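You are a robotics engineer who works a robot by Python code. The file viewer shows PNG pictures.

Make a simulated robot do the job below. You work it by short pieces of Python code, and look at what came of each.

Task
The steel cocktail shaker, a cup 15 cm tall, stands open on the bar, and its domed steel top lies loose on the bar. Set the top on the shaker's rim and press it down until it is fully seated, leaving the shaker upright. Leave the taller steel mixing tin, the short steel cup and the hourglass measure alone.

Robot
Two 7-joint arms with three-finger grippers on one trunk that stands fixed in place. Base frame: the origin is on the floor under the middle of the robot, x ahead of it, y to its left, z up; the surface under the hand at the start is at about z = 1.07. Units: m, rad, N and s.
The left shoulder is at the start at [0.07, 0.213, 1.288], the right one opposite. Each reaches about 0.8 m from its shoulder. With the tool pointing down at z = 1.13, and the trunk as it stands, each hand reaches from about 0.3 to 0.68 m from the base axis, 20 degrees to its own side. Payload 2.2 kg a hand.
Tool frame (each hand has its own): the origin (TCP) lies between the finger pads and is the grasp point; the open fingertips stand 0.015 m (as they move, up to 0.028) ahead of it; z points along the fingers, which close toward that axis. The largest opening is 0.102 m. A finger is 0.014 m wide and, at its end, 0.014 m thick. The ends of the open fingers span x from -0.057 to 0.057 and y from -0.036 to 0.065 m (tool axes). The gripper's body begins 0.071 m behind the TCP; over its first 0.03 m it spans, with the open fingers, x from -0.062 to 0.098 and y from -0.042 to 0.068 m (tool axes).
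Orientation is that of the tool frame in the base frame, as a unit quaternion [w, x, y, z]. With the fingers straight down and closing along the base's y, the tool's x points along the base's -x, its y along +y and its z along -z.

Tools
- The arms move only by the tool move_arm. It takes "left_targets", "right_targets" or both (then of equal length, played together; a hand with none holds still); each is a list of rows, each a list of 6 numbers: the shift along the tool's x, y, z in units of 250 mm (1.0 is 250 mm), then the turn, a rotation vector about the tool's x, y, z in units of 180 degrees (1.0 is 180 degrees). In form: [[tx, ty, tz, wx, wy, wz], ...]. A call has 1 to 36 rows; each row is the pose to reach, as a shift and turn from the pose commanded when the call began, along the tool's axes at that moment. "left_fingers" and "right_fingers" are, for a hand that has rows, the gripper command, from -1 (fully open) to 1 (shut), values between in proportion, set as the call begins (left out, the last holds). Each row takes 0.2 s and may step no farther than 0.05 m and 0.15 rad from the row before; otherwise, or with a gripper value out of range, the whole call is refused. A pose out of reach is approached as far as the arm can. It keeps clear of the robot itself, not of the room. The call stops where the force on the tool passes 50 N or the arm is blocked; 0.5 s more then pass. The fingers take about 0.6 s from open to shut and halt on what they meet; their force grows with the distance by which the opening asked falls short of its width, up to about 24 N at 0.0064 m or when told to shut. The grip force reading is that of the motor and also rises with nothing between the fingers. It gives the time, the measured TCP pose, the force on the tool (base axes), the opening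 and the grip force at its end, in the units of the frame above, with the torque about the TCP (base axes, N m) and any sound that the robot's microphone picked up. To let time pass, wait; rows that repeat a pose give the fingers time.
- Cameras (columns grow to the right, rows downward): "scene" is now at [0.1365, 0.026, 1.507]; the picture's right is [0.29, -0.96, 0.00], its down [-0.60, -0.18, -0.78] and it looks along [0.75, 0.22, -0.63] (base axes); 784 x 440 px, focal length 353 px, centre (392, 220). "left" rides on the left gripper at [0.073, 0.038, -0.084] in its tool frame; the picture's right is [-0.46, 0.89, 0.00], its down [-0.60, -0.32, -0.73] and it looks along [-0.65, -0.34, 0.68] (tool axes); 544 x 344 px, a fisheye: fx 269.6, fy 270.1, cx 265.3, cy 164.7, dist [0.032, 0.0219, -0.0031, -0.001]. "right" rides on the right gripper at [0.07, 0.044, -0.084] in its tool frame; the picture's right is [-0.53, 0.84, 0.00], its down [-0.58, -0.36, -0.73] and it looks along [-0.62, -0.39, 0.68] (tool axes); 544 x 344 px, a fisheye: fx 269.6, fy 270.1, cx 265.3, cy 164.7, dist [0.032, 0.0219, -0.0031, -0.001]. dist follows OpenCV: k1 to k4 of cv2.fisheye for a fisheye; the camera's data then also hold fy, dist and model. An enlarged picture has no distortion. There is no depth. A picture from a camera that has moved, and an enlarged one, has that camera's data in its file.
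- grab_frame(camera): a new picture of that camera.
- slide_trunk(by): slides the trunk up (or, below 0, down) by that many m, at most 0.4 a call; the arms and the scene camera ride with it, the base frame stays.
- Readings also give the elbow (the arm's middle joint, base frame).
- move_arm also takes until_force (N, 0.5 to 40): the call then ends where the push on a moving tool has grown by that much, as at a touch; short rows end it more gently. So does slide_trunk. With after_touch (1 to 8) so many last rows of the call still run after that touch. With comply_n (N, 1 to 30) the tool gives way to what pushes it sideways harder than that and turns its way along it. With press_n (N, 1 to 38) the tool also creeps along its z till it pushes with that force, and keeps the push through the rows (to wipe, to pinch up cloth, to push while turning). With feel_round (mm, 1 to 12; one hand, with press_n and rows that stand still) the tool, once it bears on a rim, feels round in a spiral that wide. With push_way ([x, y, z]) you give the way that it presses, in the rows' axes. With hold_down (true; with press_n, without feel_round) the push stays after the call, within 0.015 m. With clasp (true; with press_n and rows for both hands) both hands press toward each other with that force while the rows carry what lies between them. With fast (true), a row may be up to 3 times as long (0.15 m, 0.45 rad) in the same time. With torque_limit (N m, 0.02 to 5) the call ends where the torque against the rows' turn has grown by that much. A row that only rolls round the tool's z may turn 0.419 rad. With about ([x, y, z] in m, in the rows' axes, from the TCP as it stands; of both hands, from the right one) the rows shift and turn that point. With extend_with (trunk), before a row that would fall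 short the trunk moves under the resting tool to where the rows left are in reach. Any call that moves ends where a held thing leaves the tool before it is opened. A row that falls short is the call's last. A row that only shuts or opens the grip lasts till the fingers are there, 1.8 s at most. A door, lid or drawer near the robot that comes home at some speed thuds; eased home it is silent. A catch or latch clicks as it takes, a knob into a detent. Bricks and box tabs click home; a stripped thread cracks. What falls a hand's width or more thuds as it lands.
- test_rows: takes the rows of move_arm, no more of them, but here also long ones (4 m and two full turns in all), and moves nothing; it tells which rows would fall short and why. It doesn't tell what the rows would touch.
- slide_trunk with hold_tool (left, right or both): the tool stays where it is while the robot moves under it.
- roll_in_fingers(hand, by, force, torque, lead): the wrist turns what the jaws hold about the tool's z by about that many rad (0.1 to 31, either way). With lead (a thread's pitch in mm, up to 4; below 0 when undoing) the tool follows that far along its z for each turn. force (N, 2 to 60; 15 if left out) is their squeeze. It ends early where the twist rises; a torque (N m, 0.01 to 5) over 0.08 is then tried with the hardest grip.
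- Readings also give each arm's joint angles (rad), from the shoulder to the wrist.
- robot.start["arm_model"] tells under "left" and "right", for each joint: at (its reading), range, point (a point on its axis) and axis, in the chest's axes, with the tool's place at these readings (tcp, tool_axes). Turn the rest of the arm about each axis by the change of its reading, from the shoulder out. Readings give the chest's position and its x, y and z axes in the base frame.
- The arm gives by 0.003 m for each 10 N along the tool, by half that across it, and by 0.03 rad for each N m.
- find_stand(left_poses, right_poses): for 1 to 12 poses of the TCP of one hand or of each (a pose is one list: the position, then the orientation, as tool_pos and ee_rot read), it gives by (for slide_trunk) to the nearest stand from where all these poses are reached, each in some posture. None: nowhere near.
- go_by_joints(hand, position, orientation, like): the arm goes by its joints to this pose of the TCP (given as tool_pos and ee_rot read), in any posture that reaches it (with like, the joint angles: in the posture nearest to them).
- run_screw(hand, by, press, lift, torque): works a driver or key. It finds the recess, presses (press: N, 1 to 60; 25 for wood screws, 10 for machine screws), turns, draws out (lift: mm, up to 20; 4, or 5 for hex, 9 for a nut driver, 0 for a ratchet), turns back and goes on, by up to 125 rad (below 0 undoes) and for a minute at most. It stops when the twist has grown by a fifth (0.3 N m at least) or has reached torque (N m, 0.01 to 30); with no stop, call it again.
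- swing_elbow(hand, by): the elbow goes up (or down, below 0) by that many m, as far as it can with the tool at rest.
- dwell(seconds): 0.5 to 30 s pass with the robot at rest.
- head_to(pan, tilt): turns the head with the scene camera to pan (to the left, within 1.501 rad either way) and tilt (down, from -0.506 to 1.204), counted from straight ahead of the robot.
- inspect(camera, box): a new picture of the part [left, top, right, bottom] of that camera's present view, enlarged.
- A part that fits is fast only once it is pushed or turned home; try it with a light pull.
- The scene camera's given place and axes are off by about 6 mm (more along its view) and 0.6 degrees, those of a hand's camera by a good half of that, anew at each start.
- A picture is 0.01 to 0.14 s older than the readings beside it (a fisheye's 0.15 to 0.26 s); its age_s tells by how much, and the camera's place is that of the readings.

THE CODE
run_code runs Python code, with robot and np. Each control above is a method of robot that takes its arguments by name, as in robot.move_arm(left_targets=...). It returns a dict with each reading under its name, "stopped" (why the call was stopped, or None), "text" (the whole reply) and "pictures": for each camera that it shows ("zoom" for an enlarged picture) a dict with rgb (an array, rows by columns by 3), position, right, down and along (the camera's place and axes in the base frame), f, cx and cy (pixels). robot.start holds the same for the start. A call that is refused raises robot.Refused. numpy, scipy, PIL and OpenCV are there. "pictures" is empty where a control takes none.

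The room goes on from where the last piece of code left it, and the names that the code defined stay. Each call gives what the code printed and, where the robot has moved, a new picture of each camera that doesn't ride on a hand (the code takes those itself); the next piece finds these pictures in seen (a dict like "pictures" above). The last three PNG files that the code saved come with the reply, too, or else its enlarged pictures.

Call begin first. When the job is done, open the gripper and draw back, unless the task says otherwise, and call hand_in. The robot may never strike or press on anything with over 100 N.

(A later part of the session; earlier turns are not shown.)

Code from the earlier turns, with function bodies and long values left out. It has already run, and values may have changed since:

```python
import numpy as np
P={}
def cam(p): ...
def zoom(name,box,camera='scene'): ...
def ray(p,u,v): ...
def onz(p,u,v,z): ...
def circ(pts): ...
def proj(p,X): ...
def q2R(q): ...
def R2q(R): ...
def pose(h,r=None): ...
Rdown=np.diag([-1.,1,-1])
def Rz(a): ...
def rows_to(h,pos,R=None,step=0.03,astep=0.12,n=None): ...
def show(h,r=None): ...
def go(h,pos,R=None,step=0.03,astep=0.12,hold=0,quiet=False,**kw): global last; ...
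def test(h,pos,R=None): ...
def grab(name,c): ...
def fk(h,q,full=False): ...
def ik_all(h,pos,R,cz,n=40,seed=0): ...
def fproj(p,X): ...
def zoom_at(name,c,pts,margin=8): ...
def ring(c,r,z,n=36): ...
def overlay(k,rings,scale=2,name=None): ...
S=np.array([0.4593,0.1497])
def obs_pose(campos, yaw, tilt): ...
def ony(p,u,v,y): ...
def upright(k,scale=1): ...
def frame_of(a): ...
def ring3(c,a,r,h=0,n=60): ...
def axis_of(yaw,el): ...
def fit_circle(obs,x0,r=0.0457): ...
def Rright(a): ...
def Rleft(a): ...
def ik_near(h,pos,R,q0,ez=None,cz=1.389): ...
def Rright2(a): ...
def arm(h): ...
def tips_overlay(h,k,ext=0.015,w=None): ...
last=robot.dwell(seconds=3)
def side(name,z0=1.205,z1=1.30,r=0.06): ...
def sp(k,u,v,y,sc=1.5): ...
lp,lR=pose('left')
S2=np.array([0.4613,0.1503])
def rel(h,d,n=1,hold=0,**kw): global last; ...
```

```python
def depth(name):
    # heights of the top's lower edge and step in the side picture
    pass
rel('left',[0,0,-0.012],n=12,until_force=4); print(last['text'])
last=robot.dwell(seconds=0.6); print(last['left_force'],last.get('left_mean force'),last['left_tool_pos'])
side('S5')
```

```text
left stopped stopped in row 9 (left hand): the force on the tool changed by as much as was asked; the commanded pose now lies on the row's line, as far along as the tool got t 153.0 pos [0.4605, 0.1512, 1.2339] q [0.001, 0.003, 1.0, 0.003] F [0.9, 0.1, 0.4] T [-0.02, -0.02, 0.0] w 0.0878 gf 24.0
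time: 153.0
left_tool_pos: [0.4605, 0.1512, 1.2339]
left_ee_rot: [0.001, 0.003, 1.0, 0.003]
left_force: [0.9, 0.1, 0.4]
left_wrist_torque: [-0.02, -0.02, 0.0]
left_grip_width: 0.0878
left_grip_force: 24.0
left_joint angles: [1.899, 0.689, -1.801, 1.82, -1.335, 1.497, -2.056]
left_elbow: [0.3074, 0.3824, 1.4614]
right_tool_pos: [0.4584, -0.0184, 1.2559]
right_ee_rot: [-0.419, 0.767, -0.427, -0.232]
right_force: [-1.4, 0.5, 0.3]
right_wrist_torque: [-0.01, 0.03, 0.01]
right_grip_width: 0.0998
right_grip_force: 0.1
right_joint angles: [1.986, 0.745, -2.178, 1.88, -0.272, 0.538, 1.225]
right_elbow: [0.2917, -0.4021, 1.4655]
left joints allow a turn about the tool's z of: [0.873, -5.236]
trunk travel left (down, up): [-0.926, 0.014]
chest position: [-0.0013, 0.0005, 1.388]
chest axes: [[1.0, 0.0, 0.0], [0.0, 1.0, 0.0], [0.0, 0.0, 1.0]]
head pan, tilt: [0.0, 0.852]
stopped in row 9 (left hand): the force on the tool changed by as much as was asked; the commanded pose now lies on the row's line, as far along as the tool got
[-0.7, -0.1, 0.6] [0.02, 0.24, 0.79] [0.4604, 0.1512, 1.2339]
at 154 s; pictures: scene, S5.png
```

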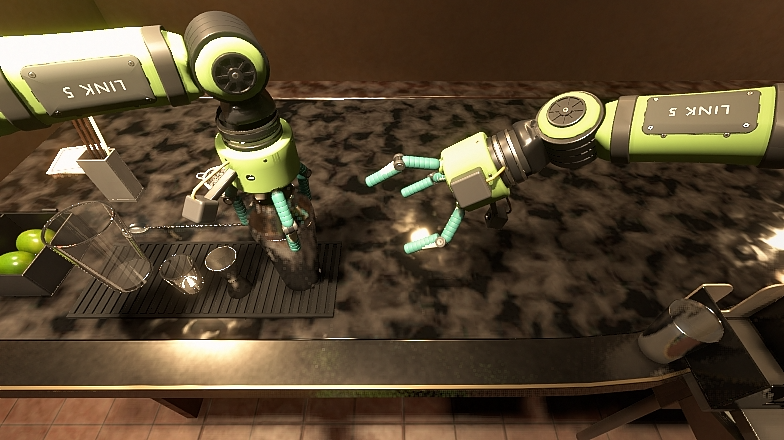

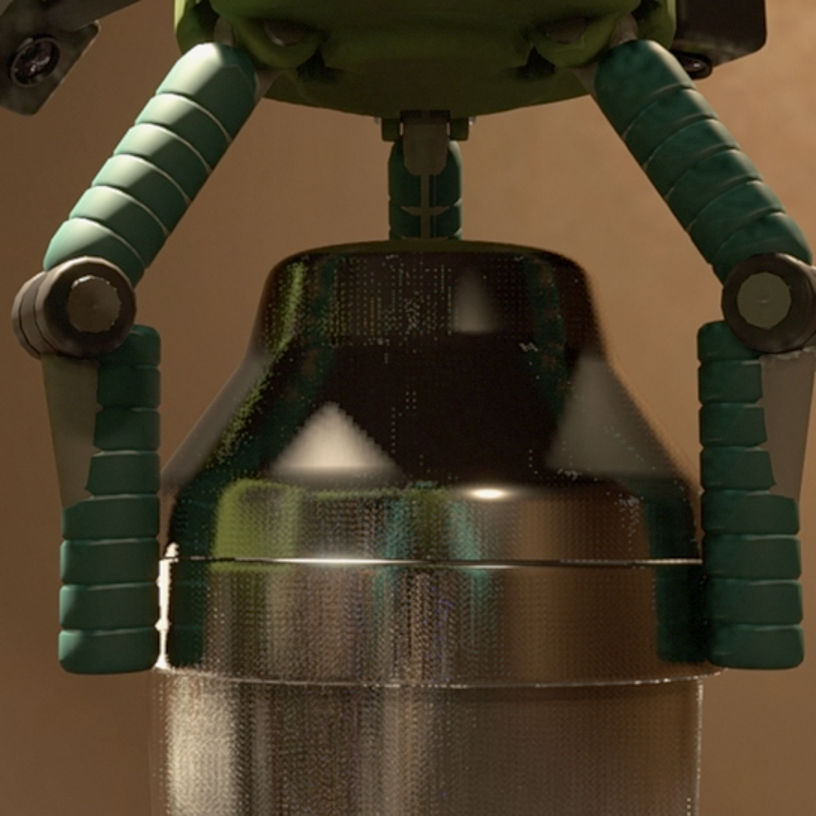

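```python
def heights(k):
    p=P[k]; g=p['rgb'].astype(float).mean(2)
    out=[]
    zs=np.arange(1.200,1.300,0.00005)
    xs=np.linspace(0.450,0.472,23)
    prof=[]
    from scipy.ndimage import map_coordinates, gaussian_filter1d
    for x in xs:
        y=0.1497-np.sqrt(0.0453**2-(x-0.4612)**2)
        uv=proj(p,np.c_[np.full_like(zs,x),np.full_like(zs,y),zs]); prof.append(map_coordinates(g,[uv[:,1],uv[:,0]],order=1))
    prof=np.mean(prof,0); pk=gaussian_filter1d(prof,2)-gaussian_filter1d(prof,12)
    m=(zs>1.215)&(zs<1.236); i=np.argmax(pk*m)
    return round(zs[i],5)
print('step z',heights('S4'),heights('S5'))
last=robot.move_arm(left_targets=[[0]*6]*12,press_n=20); print(last['text'])
side('S6'); print('step z',heights('S6'))
```

```text
step z 1.23525 1.2306
time: 156.4
left_tool_pos: [0.4616, 0.1496, 1.228]
left_ee_rot: [0.005, 0.004, 1.0, 0.001]
left_force: [0.1, 0.0, 16.6]
left_mean force: [-0.32, -0.19, 15.01]
left_wrist_torque: [-0.09, 0.06, -0.03]
left_grip_width: 0.0884
left_grip_force: 23.6
left_joint angles: [1.883, 0.693, -1.803, 1.827, -1.354, 1.482, -2.053]
left_elbow: [0.3116, 0.3854, 1.4614]
right_tool_pos: [0.4554, -0.0184, 1.2561]
right_ee_rot: [-0.42, 0.768, -0.425, -0.231]
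right_force: [-0.3, 0.3, 0.4]
right_mean force: [0.12, -0.02, 0.01]
right_wrist_torque: [0.01, 0.03, 0.0]
right_grip_width: 0.0998
right_grip_force: 0.0
right_joint angles: [1.986, 0.745, -2.178, 1.88, -0.272, 0.538, 1.225]
right_elbow: [0.2917, -0.4021, 1.4655]
left joints allow a turn about the tool's z of: [0.873, -5.236]
trunk travel left (down, up): [-0.926, 0.014]
chest position: [-0.0014, -0.0011, 1.3892]
chest axes: [[1.0, 0.0, 0.0021], [0.0, 1.0, 0.0007], [-0.0021, -0.0007, 1.0]]
head pan, tilt: [0.0, 0.852]
heard: snap
step z 1.2163
at 156 s; pictures: scene, S6.png
```

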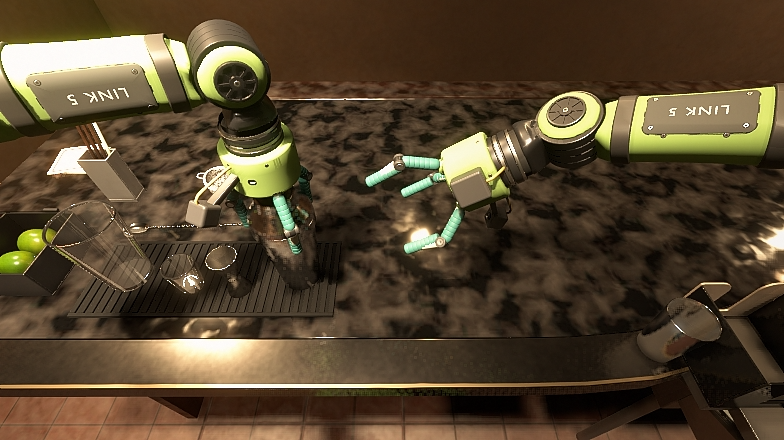

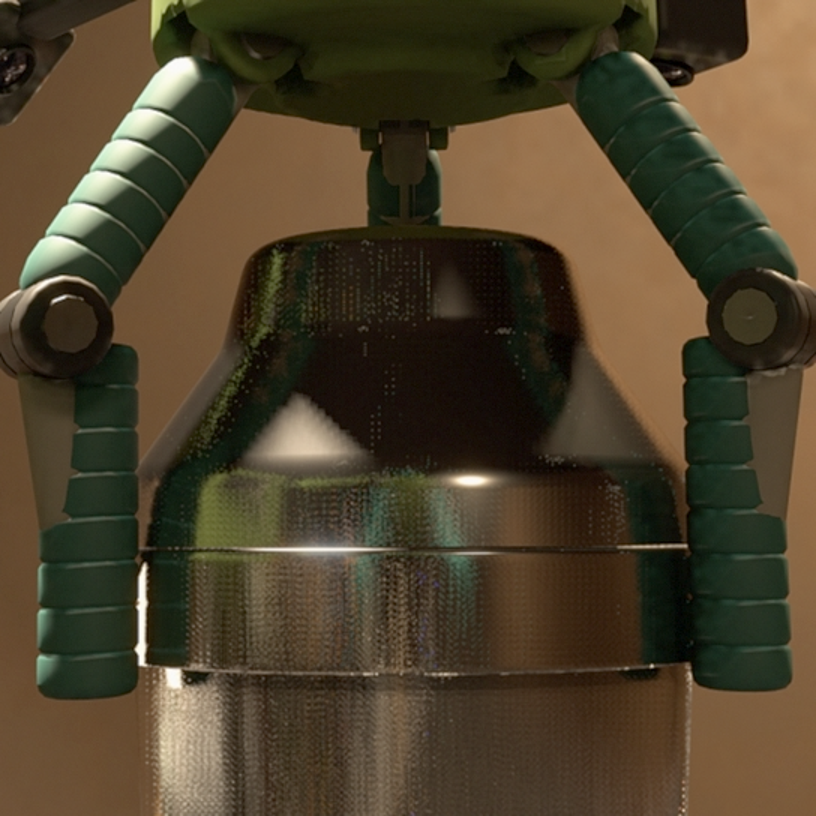

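```python
for k,v1,v2 in [('S5',561,685),('S6',549,674)]:
    print(k,'step',sp(k,420,v1,S[1]-0.0453)[2],'edge',sp(k,420,v2,S[1]-0.0453)[2])
last=robot.dwell(seconds=0.5); show('left')
last=robot.move_arm(left_targets=[[0]*6]*4,left_fingers=-1); show('left')
go('left',[0.4610,0.1503,1.26],Rdown,step=0.008)
go('left',[0.4610,0.1503,1.335],Rdown,step=0.015,hold=2)
side('S7'); 
zoom_at('S7l','left',np.r_[ring(S,0.055,1.21),ring(S,0.04,1.28),ring(S,0.04,1.1)],margin=0)
```

```text
S5 step 1.2305575510913558 edge 1.215131487637815
S6 step 1.23174535265547 edge 1.216245598944976
left stopped None t 156.9 pos [0.4616, 0.1496, 1.2278] q [0.004, 0.004, 1.0, 0.002] F [-0.7, -1.4, 16.9] T [-0.07, 0.09, -0.04] w 0.0873 gf 23.5
left stopped None t 159.1 pos [0.462, 0.1495, 1.2297] q [0.0, 0.005, 1.0, 0.001] F [1.3, 0.1, -0.4] T [0.02, 0.02, -0.02] w 0.1001 gf 0.1
left stopped None t 160.2 pos [0.4589, 0.1529, 1.2504] q [-0.001, 0.0, 1.0, 0.004] F [0.7, 0.1, -0.1] T [0.05, 0.01, 0.0] w 0.1001 gf 0.0
left stopped None t 162.0 pos [0.4626, 0.1496, 1.334] q [-0.001, -0.004, 1.0, 0.0] F [-0.3, 0.4, 0.2] T [0.0, -0.01, -0.01] w 0.1001 gf 0.0
at 162 s; pictures: scene, S7.png, S7l.png
```

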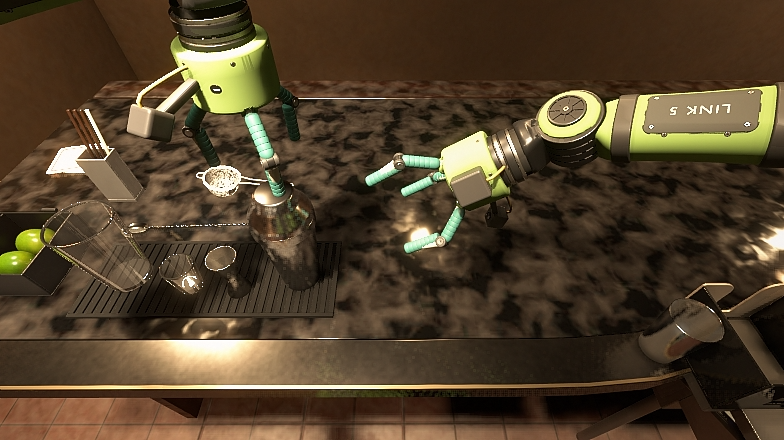

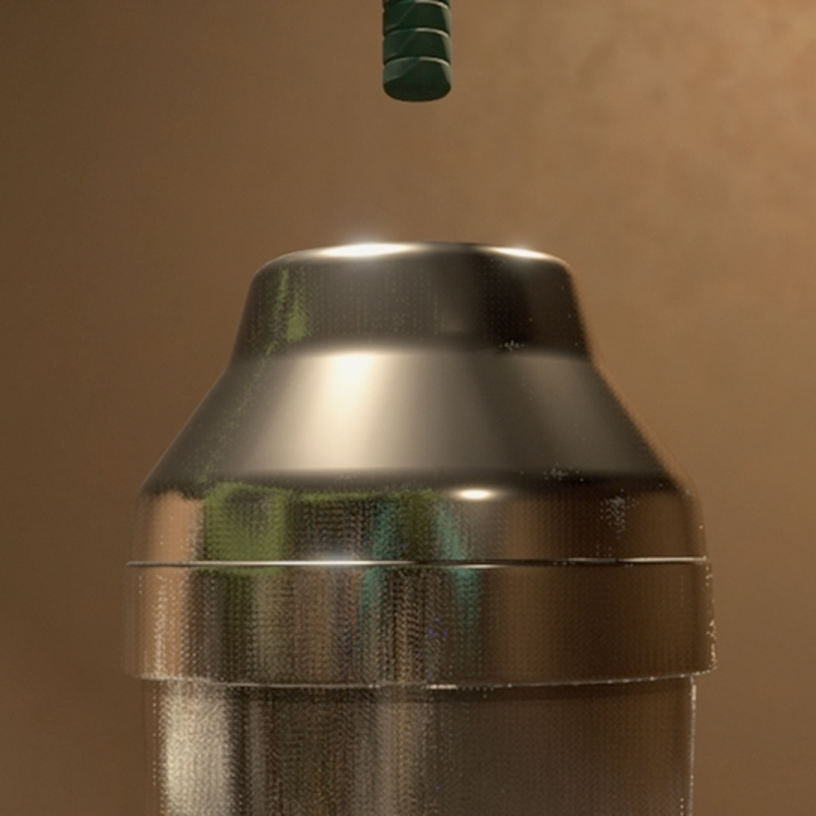

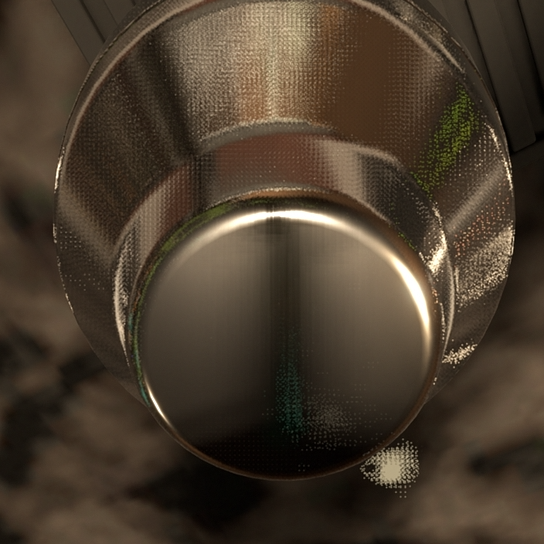

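```python
def wide(name):
    zoom_at(name,'right',np.r_[ring(S,0.06,1.07),ring(S,0.06,1.285)],margin=0); upright(name,1.5)
last=robot.move_arm(left_targets=[[0]*6]*4,left_fingers=0.7); show('left')
go('left',[0.4610,0.1503,1.315],Rdown,step=0.006,hold=1,until_force=3)
rel('left',[0,0,-0.016],n=12,until_force=3)
z_touch=pose('left')[0][2]
side('S8')
last=robot.move_arm(left_targets=[[0]*6]*18,press_n=35); print(last['text'])
side('S9')
```

```text
left stopped None t 163.5 pos [0.4625, 0.1495, 1.334] q [-0.001, -0.004, 1.0, 0.0] F [0.0, 0.0, 0.2] T [-0.04, -0.01, -0.02] w 0.0134 gf 0.0
left stopped None t 164.8 pos [0.463, 0.1519, 1.3166] q [-0.001, -0.001, 1.0, 0.001] F [0.6, 0.2, 0.5] T [-0.01, 0.01, 0.02] w 0.0134 gf 0.1
left stopped stopped in row 11 (left hand): the force on the tool changed by as much as was asked; the commanded pose now lies on the row's line, as far along as the tool got t 167.6 pos [0.4612, 0.1503, 1.305] q [-0.001, -0.001, 1.0, 0.001] F [0.3, -0.6, 0.4] T [0.0, -0.02, 0.0] w 0.0134 gf 0.1
time: 171.3
left_tool_pos: [0.4603, 0.1494, 1.3038]
left_ee_rot: [0.01, 0.0, 1.0, -0.003]
left_force: [2.2, 4.1, 35.6]
left_mean force: [2.19, 2.46, 30.93]
left_wrist_torque: [0.05, 0.01, 0.0]
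left_grip_width: 0.0137
left_grip_force: 2.0
left_joint angles: [1.993, 0.681, -1.71, 1.756, -1.237, 1.625, -2.079]
left_elbow: [0.3039, 0.3818, 1.486]
right_tool_pos: [0.455, -0.0165, 1.2567]
right_ee_rot: [-0.42, 0.767, -0.426, -0.231]
right_force: [-0.1, 0.0, 0.9]
right_mean force: [-0.01, 0.15, -0.11]
right_wrist_torque: [-0.01, -0.01, -0.02]
right_grip_width: 0.0998
right_grip_force: 0.1
right_joint angles: [1.99, 0.745, -2.178, 1.88, -0.272, 0.538, 1.227]
right_elbow: [0.2955, -0.4026, 1.4711]
left joints allow a turn about the tool's z of: [0.873, -5.411]
trunk travel left (down, up): [-0.925, 0.015]
chest position: [-0.0046, -0.0003, 1.3876]
chest axes: [[1.0, 0.0, 0.0033], [0.0, 1.0, 0.0005], [-0.0033, -0.0005, 1.0]]
head pan, tilt: [0.0, 0.852]
at 171 s; pictures: scene, S8.png, S9.png
```

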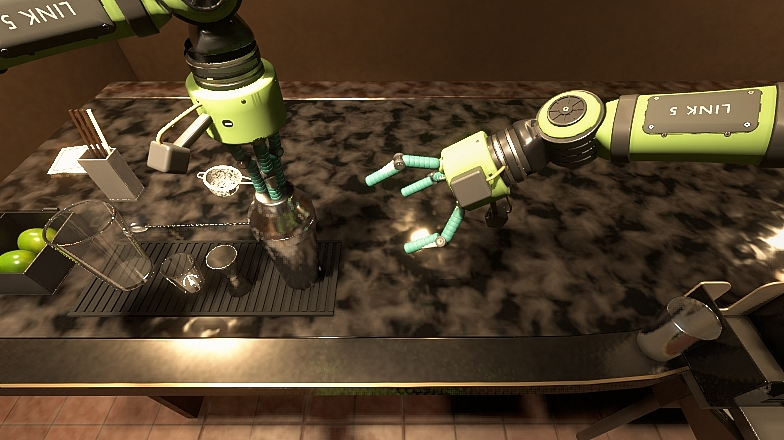

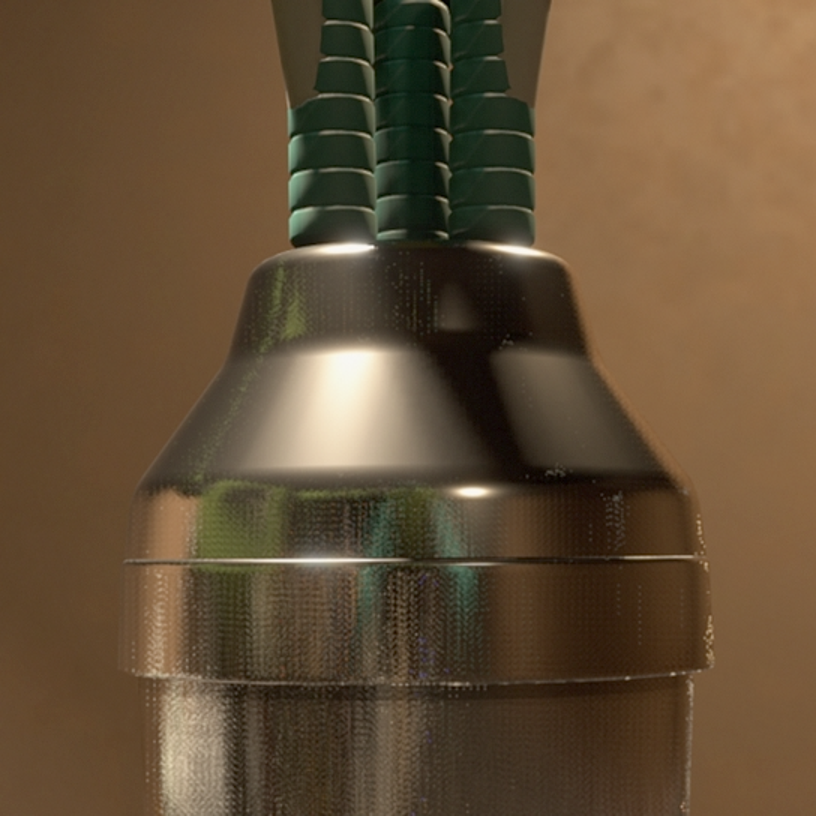

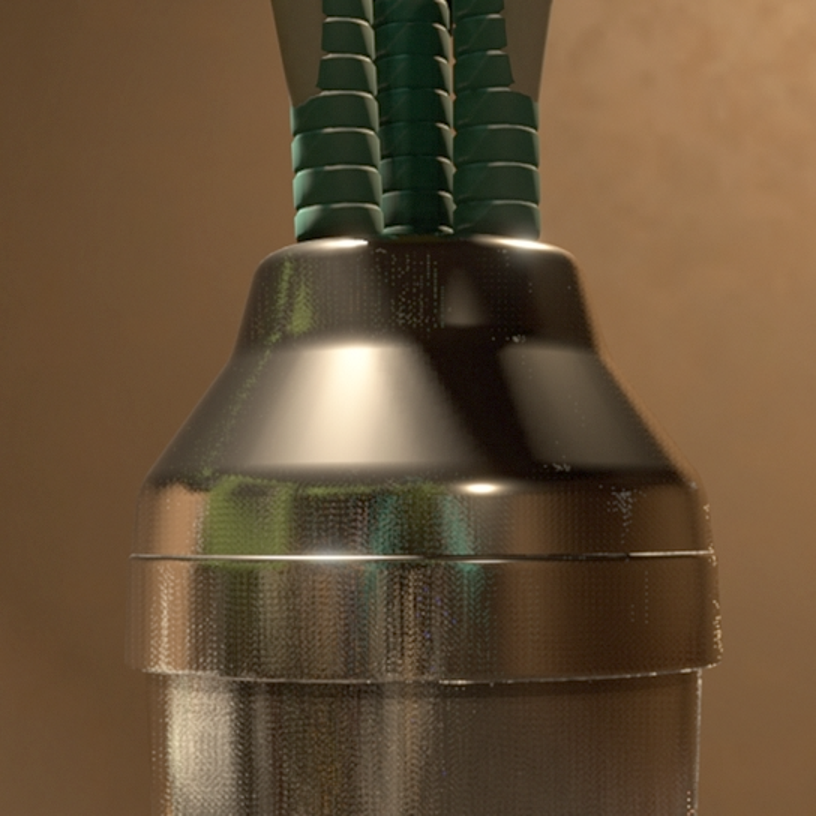

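```python
rel('left',[0,0,0.022],n=11,hold=1)
go('left',[0.4610,0.1503,1.33],Rdown,step=0.008)
last=robot.move_arm(left_targets=[[0]*6]*4,left_fingers=-1); show('left')
side('S10')
go('left',[0.4610,0.1503,1.265],Rdown,step=0.012,hold=2,until_force=4)
go('left',[0.4610,0.1503,1.255],Rdown,step=0.005,hold=2,until_force=3)
side('S11')
zoom_at('S11l','left',np.r_[ring(S,0.07,1.235),ring(S,0.04,1.28),ring(S,0.04,1.18)],margin=0)
```

```text
left stopped None t 174.0 pos [0.4615, 0.1512, 1.3076] q [-0.001, 0.0, 1.0, 0.001] F [1.0, 0.8, 0.2] T [0.01, 0.0, 0.0] w 0.0131 gf 0.1
left stopped None t 175.2 pos [0.4606, 0.1488, 1.3309] q [-0.001, 0.0, 1.0, 0.001] F [1.1, 0.4, 0.3] T [0.0, 0.0, 0.0] w 0.0131 gf 0.1
left stopped None t 176.7 pos [0.4625, 0.1497, 1.3299] q [-0.001, 0.0, 1.0, -0.005] F [0.1, 0.0, 0.4] T [0.01, -0.02, 0.02] w 0.0994 gf 0.1
left stopped None t 179.8 pos [0.4597, 0.1515, 1.2633] q [0.004, 0.0, 1.0, 0.0] F [-0.3, 0.1, 0.6] T [0.01, 0.0, 0.02] w 0.0994 gf 0.1
left stopped None t 180.8 pos [0.4606, 0.1504, 1.2556] q [-0.001, 0.0, 1.0, 0.001] F [0.2, 0.4, 0.0] T [0.0, 0.03, 0.0] w 0.0994 gf 0.1
at 181 s; pictures: scene, S10.png, S11.png, S11l.png
```

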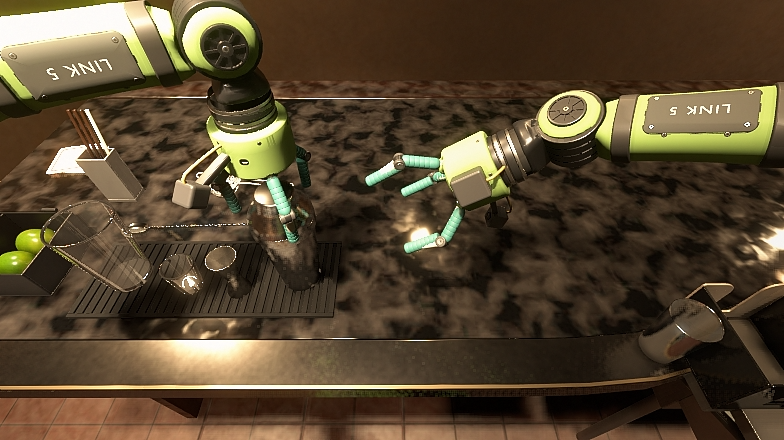

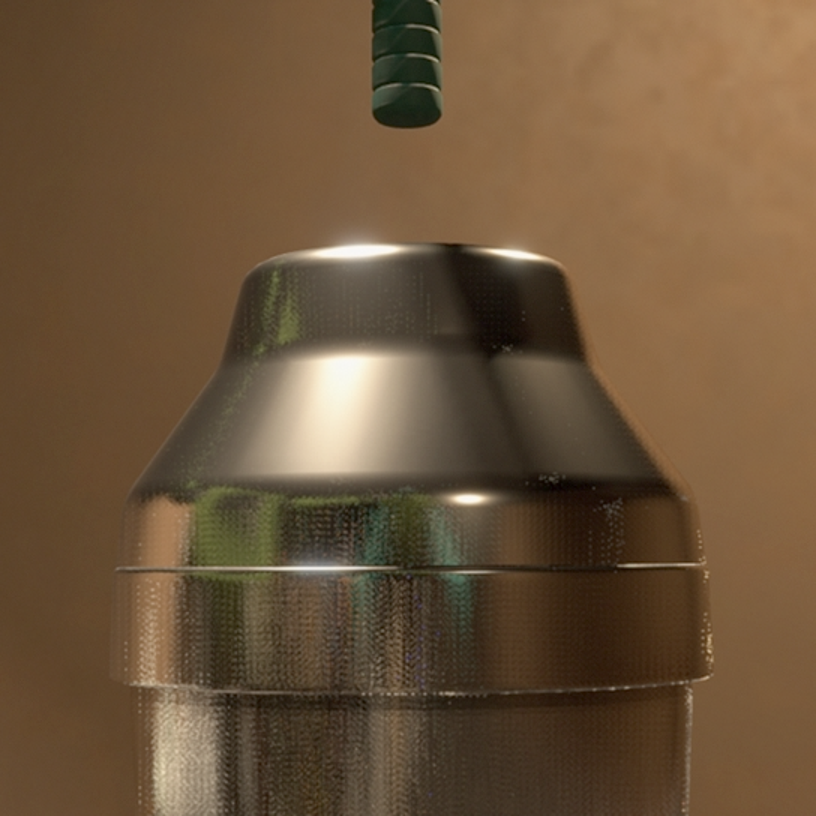

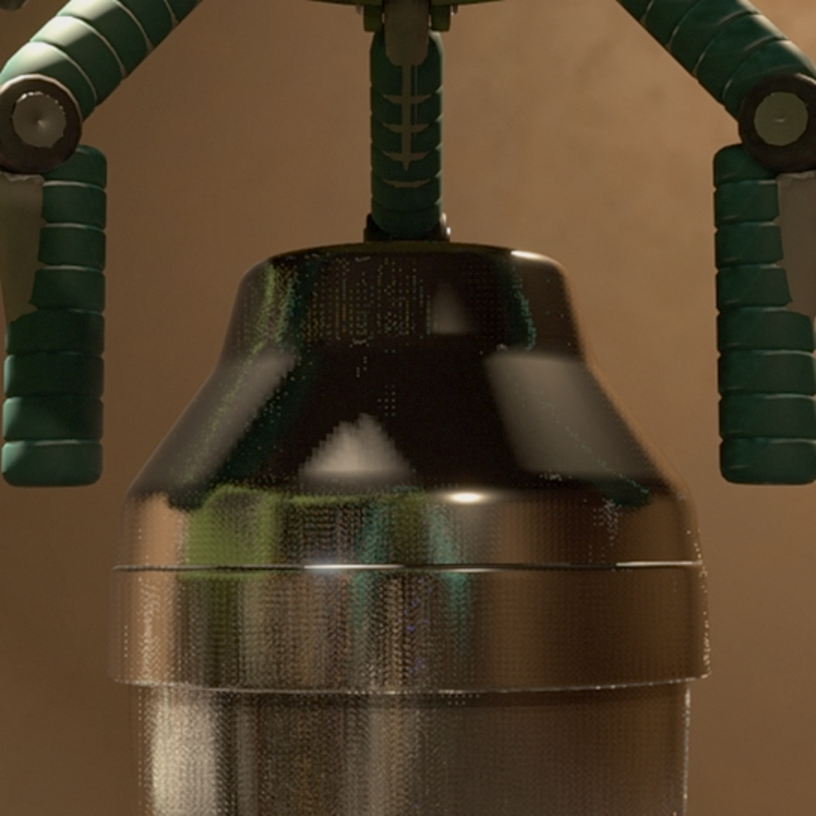

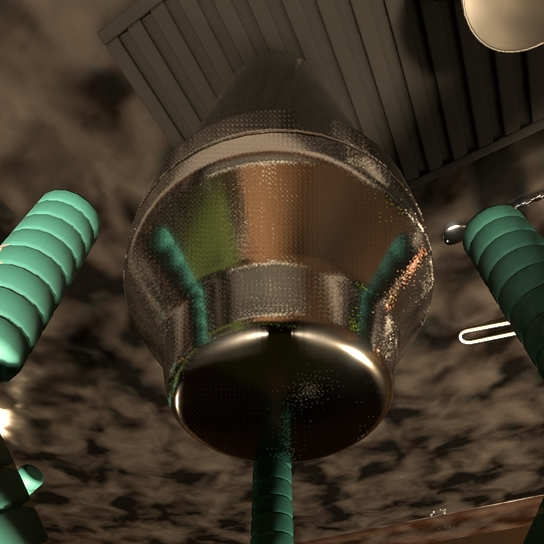

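```python
go('left',[0.4606,0.1500,1.236],Rdown,step=0.005,hold=2,until_force=3)
last=robot.move_arm(left_targets=[[0]*6]*3,left_fingers=-0.8); show('left')
last=robot.move_arm(left_targets=[[0]*6]*4,left_fingers=1); show('left')
last=robot.dwell(seconds=1.0); print('F',last['left_force'],last.get('left_mean force'))
wide('W0')
rel('left',[0,0,0.005],n=5,hold=2); print(last['text'].splitlines()[-1])
last=robot.dwell(seconds=1.5); print('F',last['left_force'],last.get('left_mean force'),last['left_tool_pos'])
wide('W1')
```

```text
left stopped None t 182.2 pos [0.4608, 0.1494, 1.2361] q [-0.001, 0.0, 1.0, 0.0] F [0.3, -0.7, 0.2] T [-0.02, -0.04, 0.04] w 0.0994 gf 0.0
left stopped None t 183.2 pos [0.4607, 0.1493, 1.2361] q [-0.001, 0.0, 1.0, 0.0] F [0.1, -0.4, -0.1] T [0.0, 0.01, 0.0] w 0.0897 gf 0.1
left stopped None t 184.4 pos [0.4608, 0.1493, 1.2365] q [-0.001, 0.001, 1.0, 0.0] F [1.6, -0.3, -0.1] T [0.05, 0.02, -0.01] w 0.088 gf 24.1
F [0.8, -0.2, 1.1] [0.37, 0.02, 1.11]
left stopped None t 186.9 pos [0.4602, 0.1502, 1.2408] q [-0.001, 0.0, 1.0, 0.0] F [-0.7, -0.3, -2.3] T [-0.03, 0.01, -0.03] w 0.088 gf 23.6
head pan, tilt: [0.0, 0.852]
F [0.7, -0.6, -2.3] [0.14, -0.03, -2.38] [0.4602, 0.1501, 1.2407]
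at 188 s; pictures: scene, W0.png, W1.png
```

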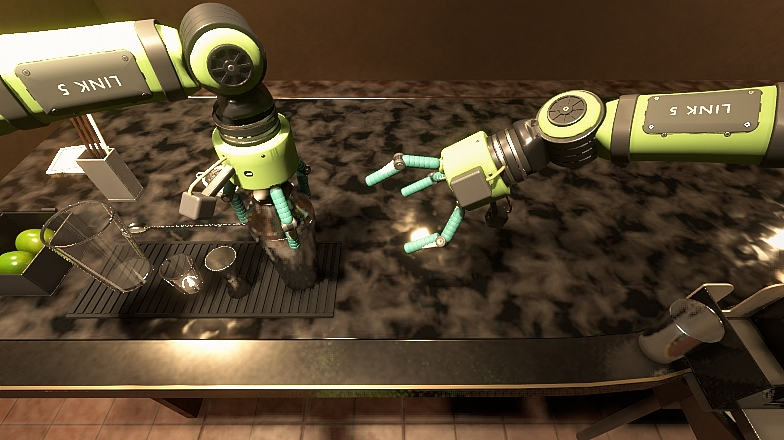

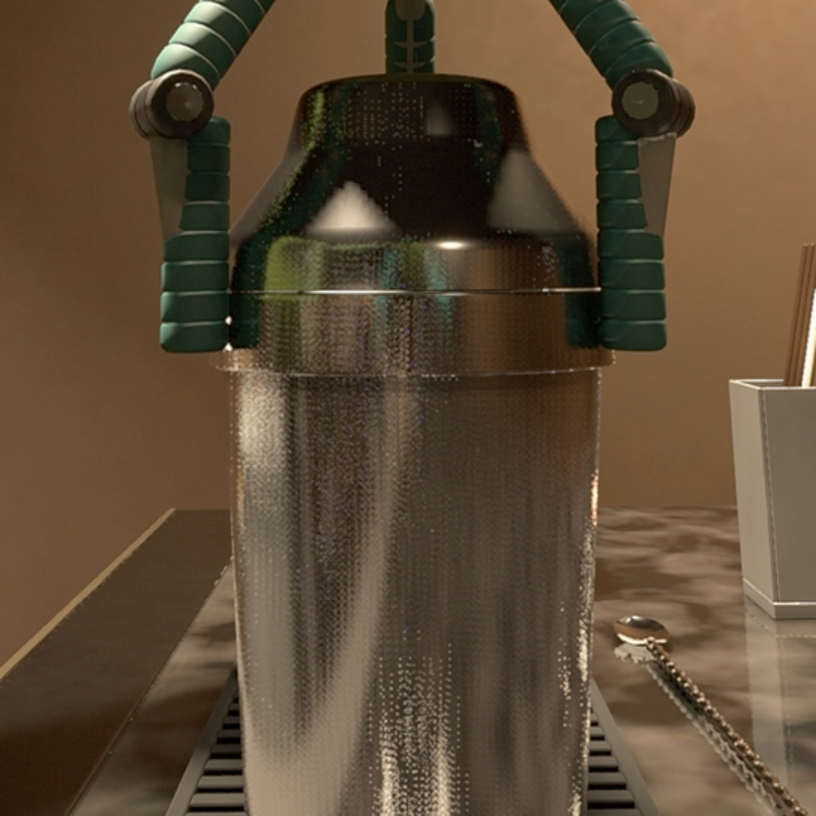

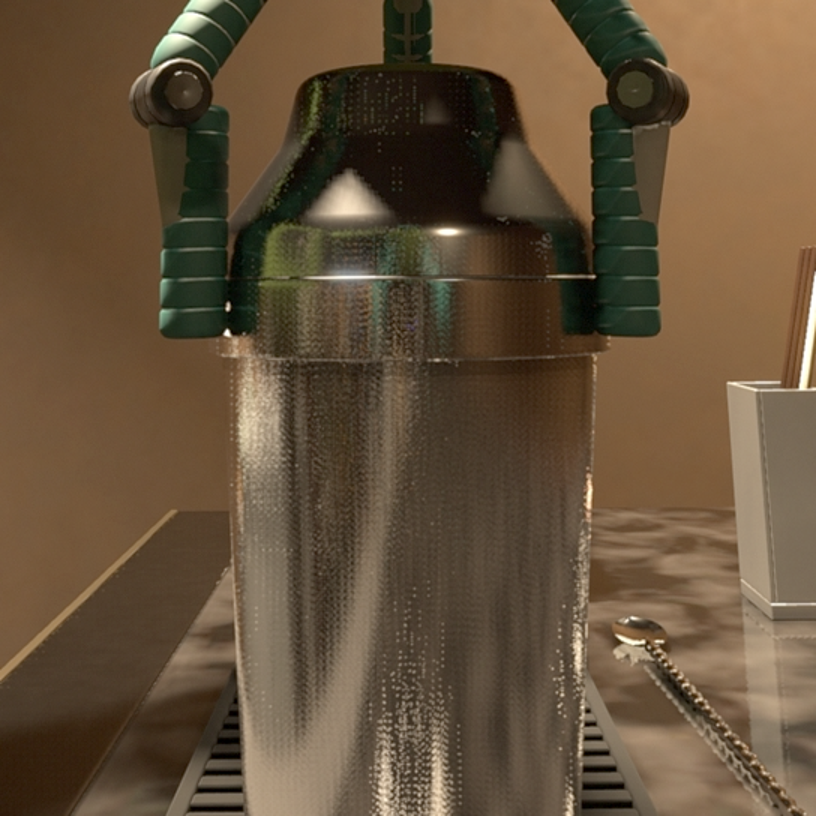

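```python
rel('left',[0,0,-0.008],n=10,until_force=5)
last=robot.dwell(seconds=1.0); print('F',last.get('left_mean force'),last['left_tool_pos'])
if last['left_mean force'][2]<0:
    rel('left',[0,0,-0.001],n=2,hold=3); print(last.get('left_mean force'))
last=robot.move_arm(left_targets=[[0]*6]*3,left_fingers=-0.8); show('left')
last=robot.move_arm(left_targets=[[0]*6]*3,left_fingers=-1); show('left')
rel('left',[0,0,0.03],n=6,until_force=4)
go('left',[0.4606,0.150,1.36],Rdown,step=0.015)
go('left',[0.42,0.20,1.43],Rdown,step=0.025,hold=1)
wide('W2'); side('S12')
for k in ['S7','S12']: print(k,heights(k))
```

```text
left stopped stopped in row 10 (left hand): the force on the tool changed by as much as was asked; the commanded pose now lies on the row's line, as far along as the tool got t 191.1 pos [0.4599, 0.1491, 1.2369] q [-0.001, 0.0, 1.0, 0.0] F [0.6, 0.4, -0.1] T [0.0, 0.02, 0.01] w 0.0879 gf 23.6
F [0.21, 0.19, 0.32] [0.46, 0.1491, 1.2369]
left stopped None t 192.8 pos [0.46, 0.1491, 1.2368] q [-0.001, 0.0, 1.0, 0.0] F [-0.4, -0.9, -0.1] T [-0.01, -0.01, 0.02] w 0.09 gf 0.0
left stopped None t 193.8 pos [0.46, 0.1491, 1.2368] q [-0.001, 0.0, 1.0, 0.0] F [-0.2, -0.1, 0.8] T [-0.01, 0.01, 0.04] w 0.0998 gf 0.1
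left stopped None t 195.4 pos [0.4592, 0.149, 1.2667] q [-0.001, 0.0, 1.0, 0.001] F [-0.3, 0.2, 0.2] T [-0.03, 0.0, 0.0] w 0.0998 gf 0.0
left stopped None t 197.4 pos [0.4631, 0.1507, 1.3606] q [-0.001, 0.0, 1.0, 0.0] F [-0.2, -0.1, 0.0] T [0.02, -0.01, 0.01] w 0.0998 gf 0.0
left stopped None t 198.9 pos [0.4203, 0.1998, 1.4295] q [0.001, 0.0, 1.0, -0.001] F [0.0, -0.7, 0.1] T [0.02, 0.03, 0.01] w 0.0998 gf 0.0
S7 1.2304
S12 1.229
at 199 s; pictures: scene, W2.png, S12.png
```

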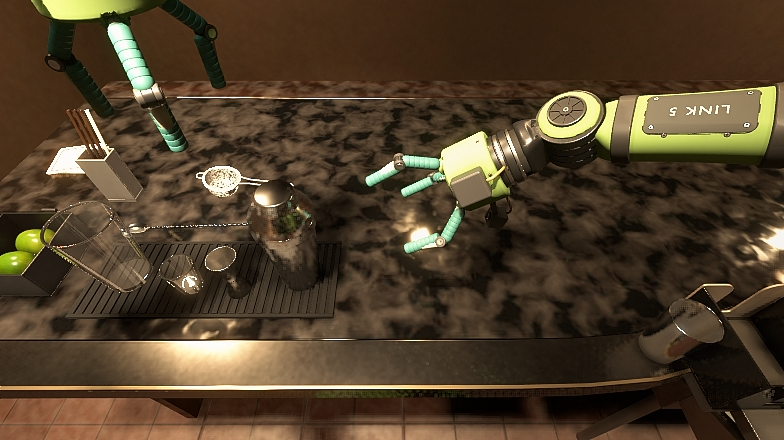

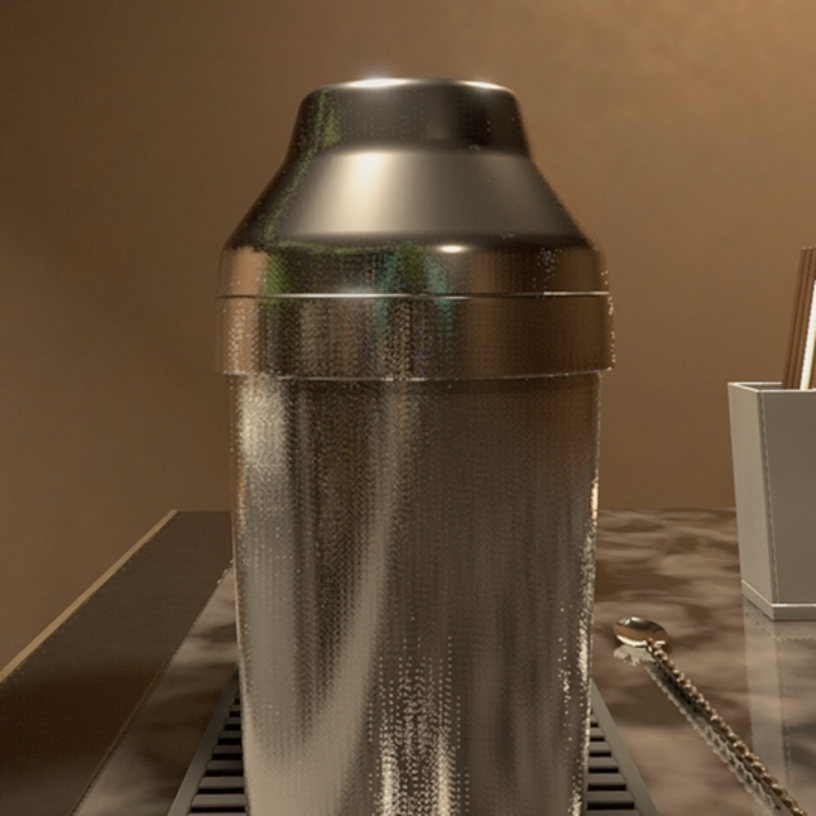

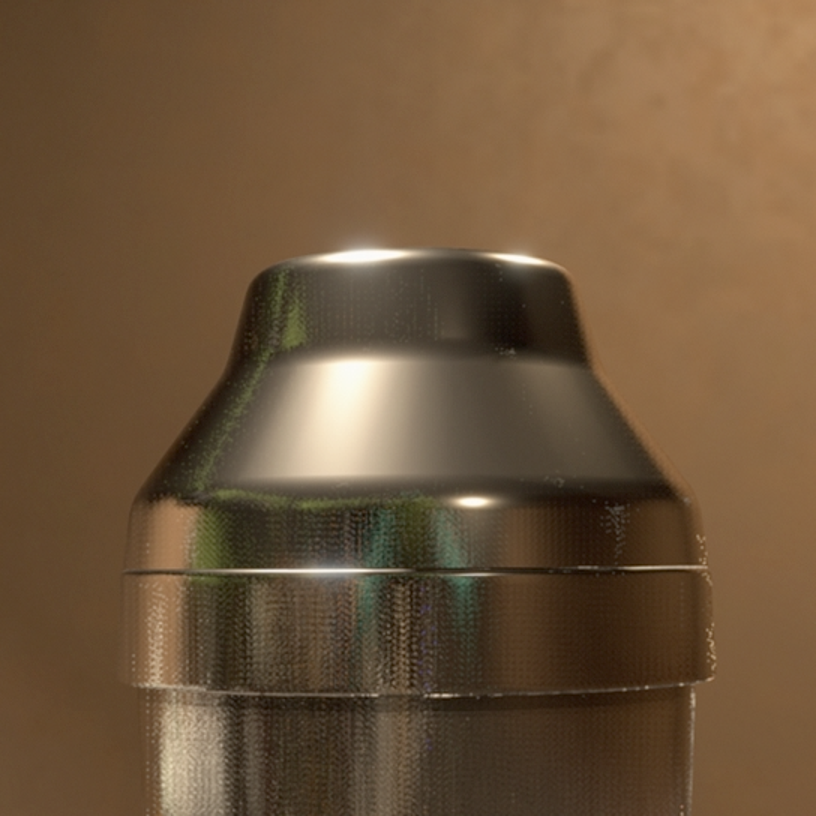

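```python
go('right',[0.46,-0.12,1.43],None,step=0.025,hold=1); arm('right')
last=robot.head_to(pan=-0.9,tilt=0.7)
p=grab('E1','scene')
print('short cup expected',proj(p,[0.339,-0.396,1.16]),'tin expected',proj(p,[0.195,-0.64,1.245]))
last=robot.head_to(pan=0.291,tilt=0.8)
zoom_at('E2','scene',np.r_[ring(S+[0,0.08],0.17,1.07),ring(S,0.06,1.29)],margin=0)
```

```text
right stopped None t 201.2 pos [0.4595, -0.1209, 1.4299] q [-0.419, 0.768, -0.425, -0.233] F [-0.8, 0.6, -0.3] T [-0.02, -0.01, 0.0] w 0.0998 gf 0.1
right [2.365, 0.939, -2.142, 1.688, -0.25, 1.086, 1.436] elbow [0.2199, -0.4433, 1.5178]
short cup expected [404.02033586 269.63642957] tin expected [555.22489175 193.0846085 ]
at 205 s; pictures: scene, E1.png, E2.png
```

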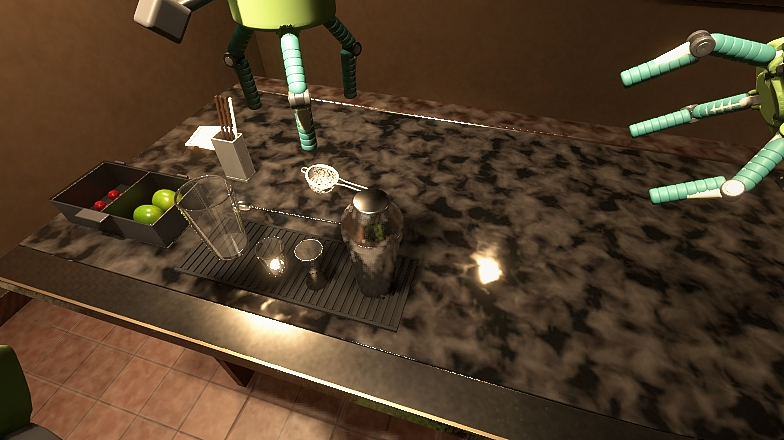

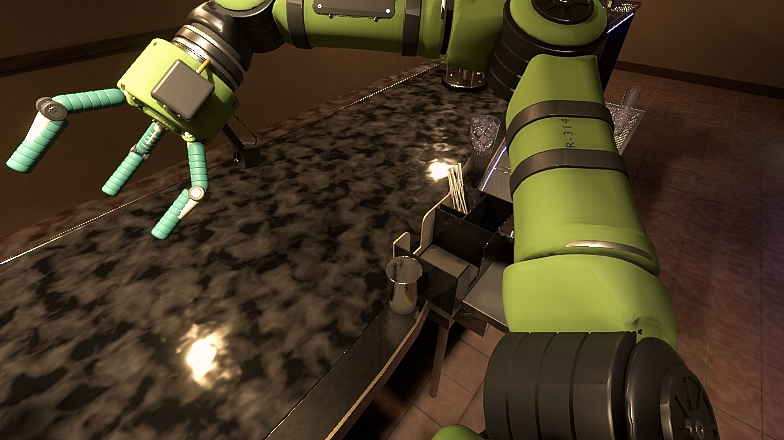

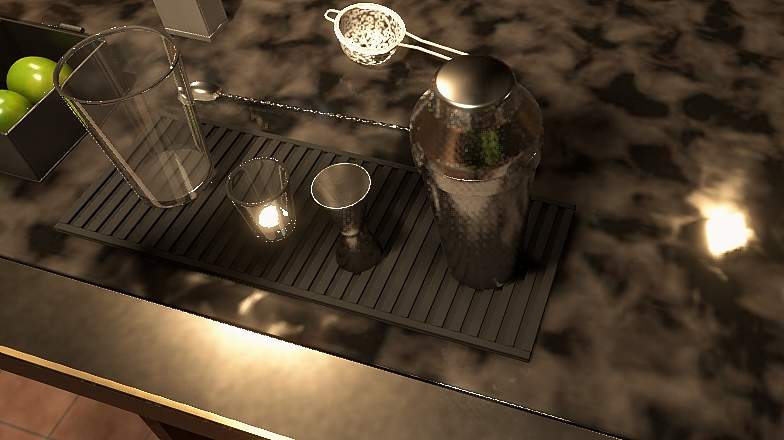

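```python
last=robot.swing_elbow(hand='right',by=0.08); arm('right')
go('right',[0.55,-0.08,1.46],None,step=0.025,hold=1); arm('right')
last=robot.head_to(pan=-1.2,tilt=0.7)
p=robot.grab_frame(camera='scene')['pictures']['scene']
print('tin expected',proj(p,[0.195,-0.64,1.245]))
```

```text
right [2.613, 0.778, -2.548, 1.686, 0.084, 1.068, 1.162] elbow [0.2042, -0.4131, 1.5725]
right stopped None t 207.5 pos [0.5484, -0.0785, 1.4589] q [-0.419, 0.768, -0.426, -0.232] F [0.2, 0.0, 0.4] T [0.01, -0.05, 0.02] w 0.0998 gf 0.0
right [2.246, 0.572, -2.166, 1.175, -0.059, 1.23, 1.316] elbow [0.2908, -0.3563, 1.5406]
tin expected [443.364746   174.75638716]
at 210 s; pictures: scene
```

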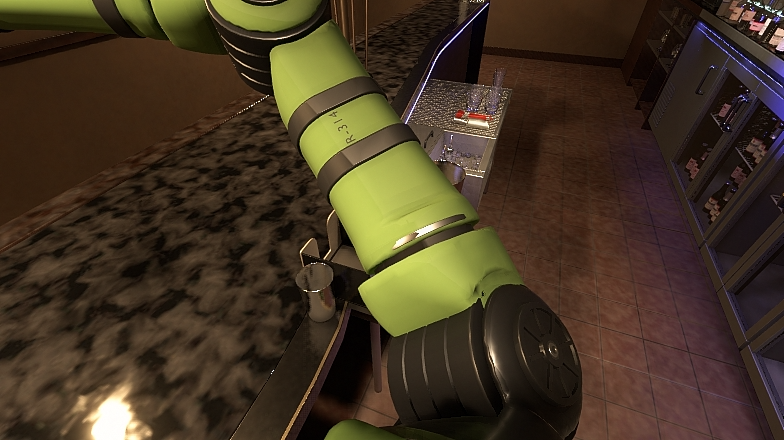

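Request:
hand_in()

```text
Handed in.
```

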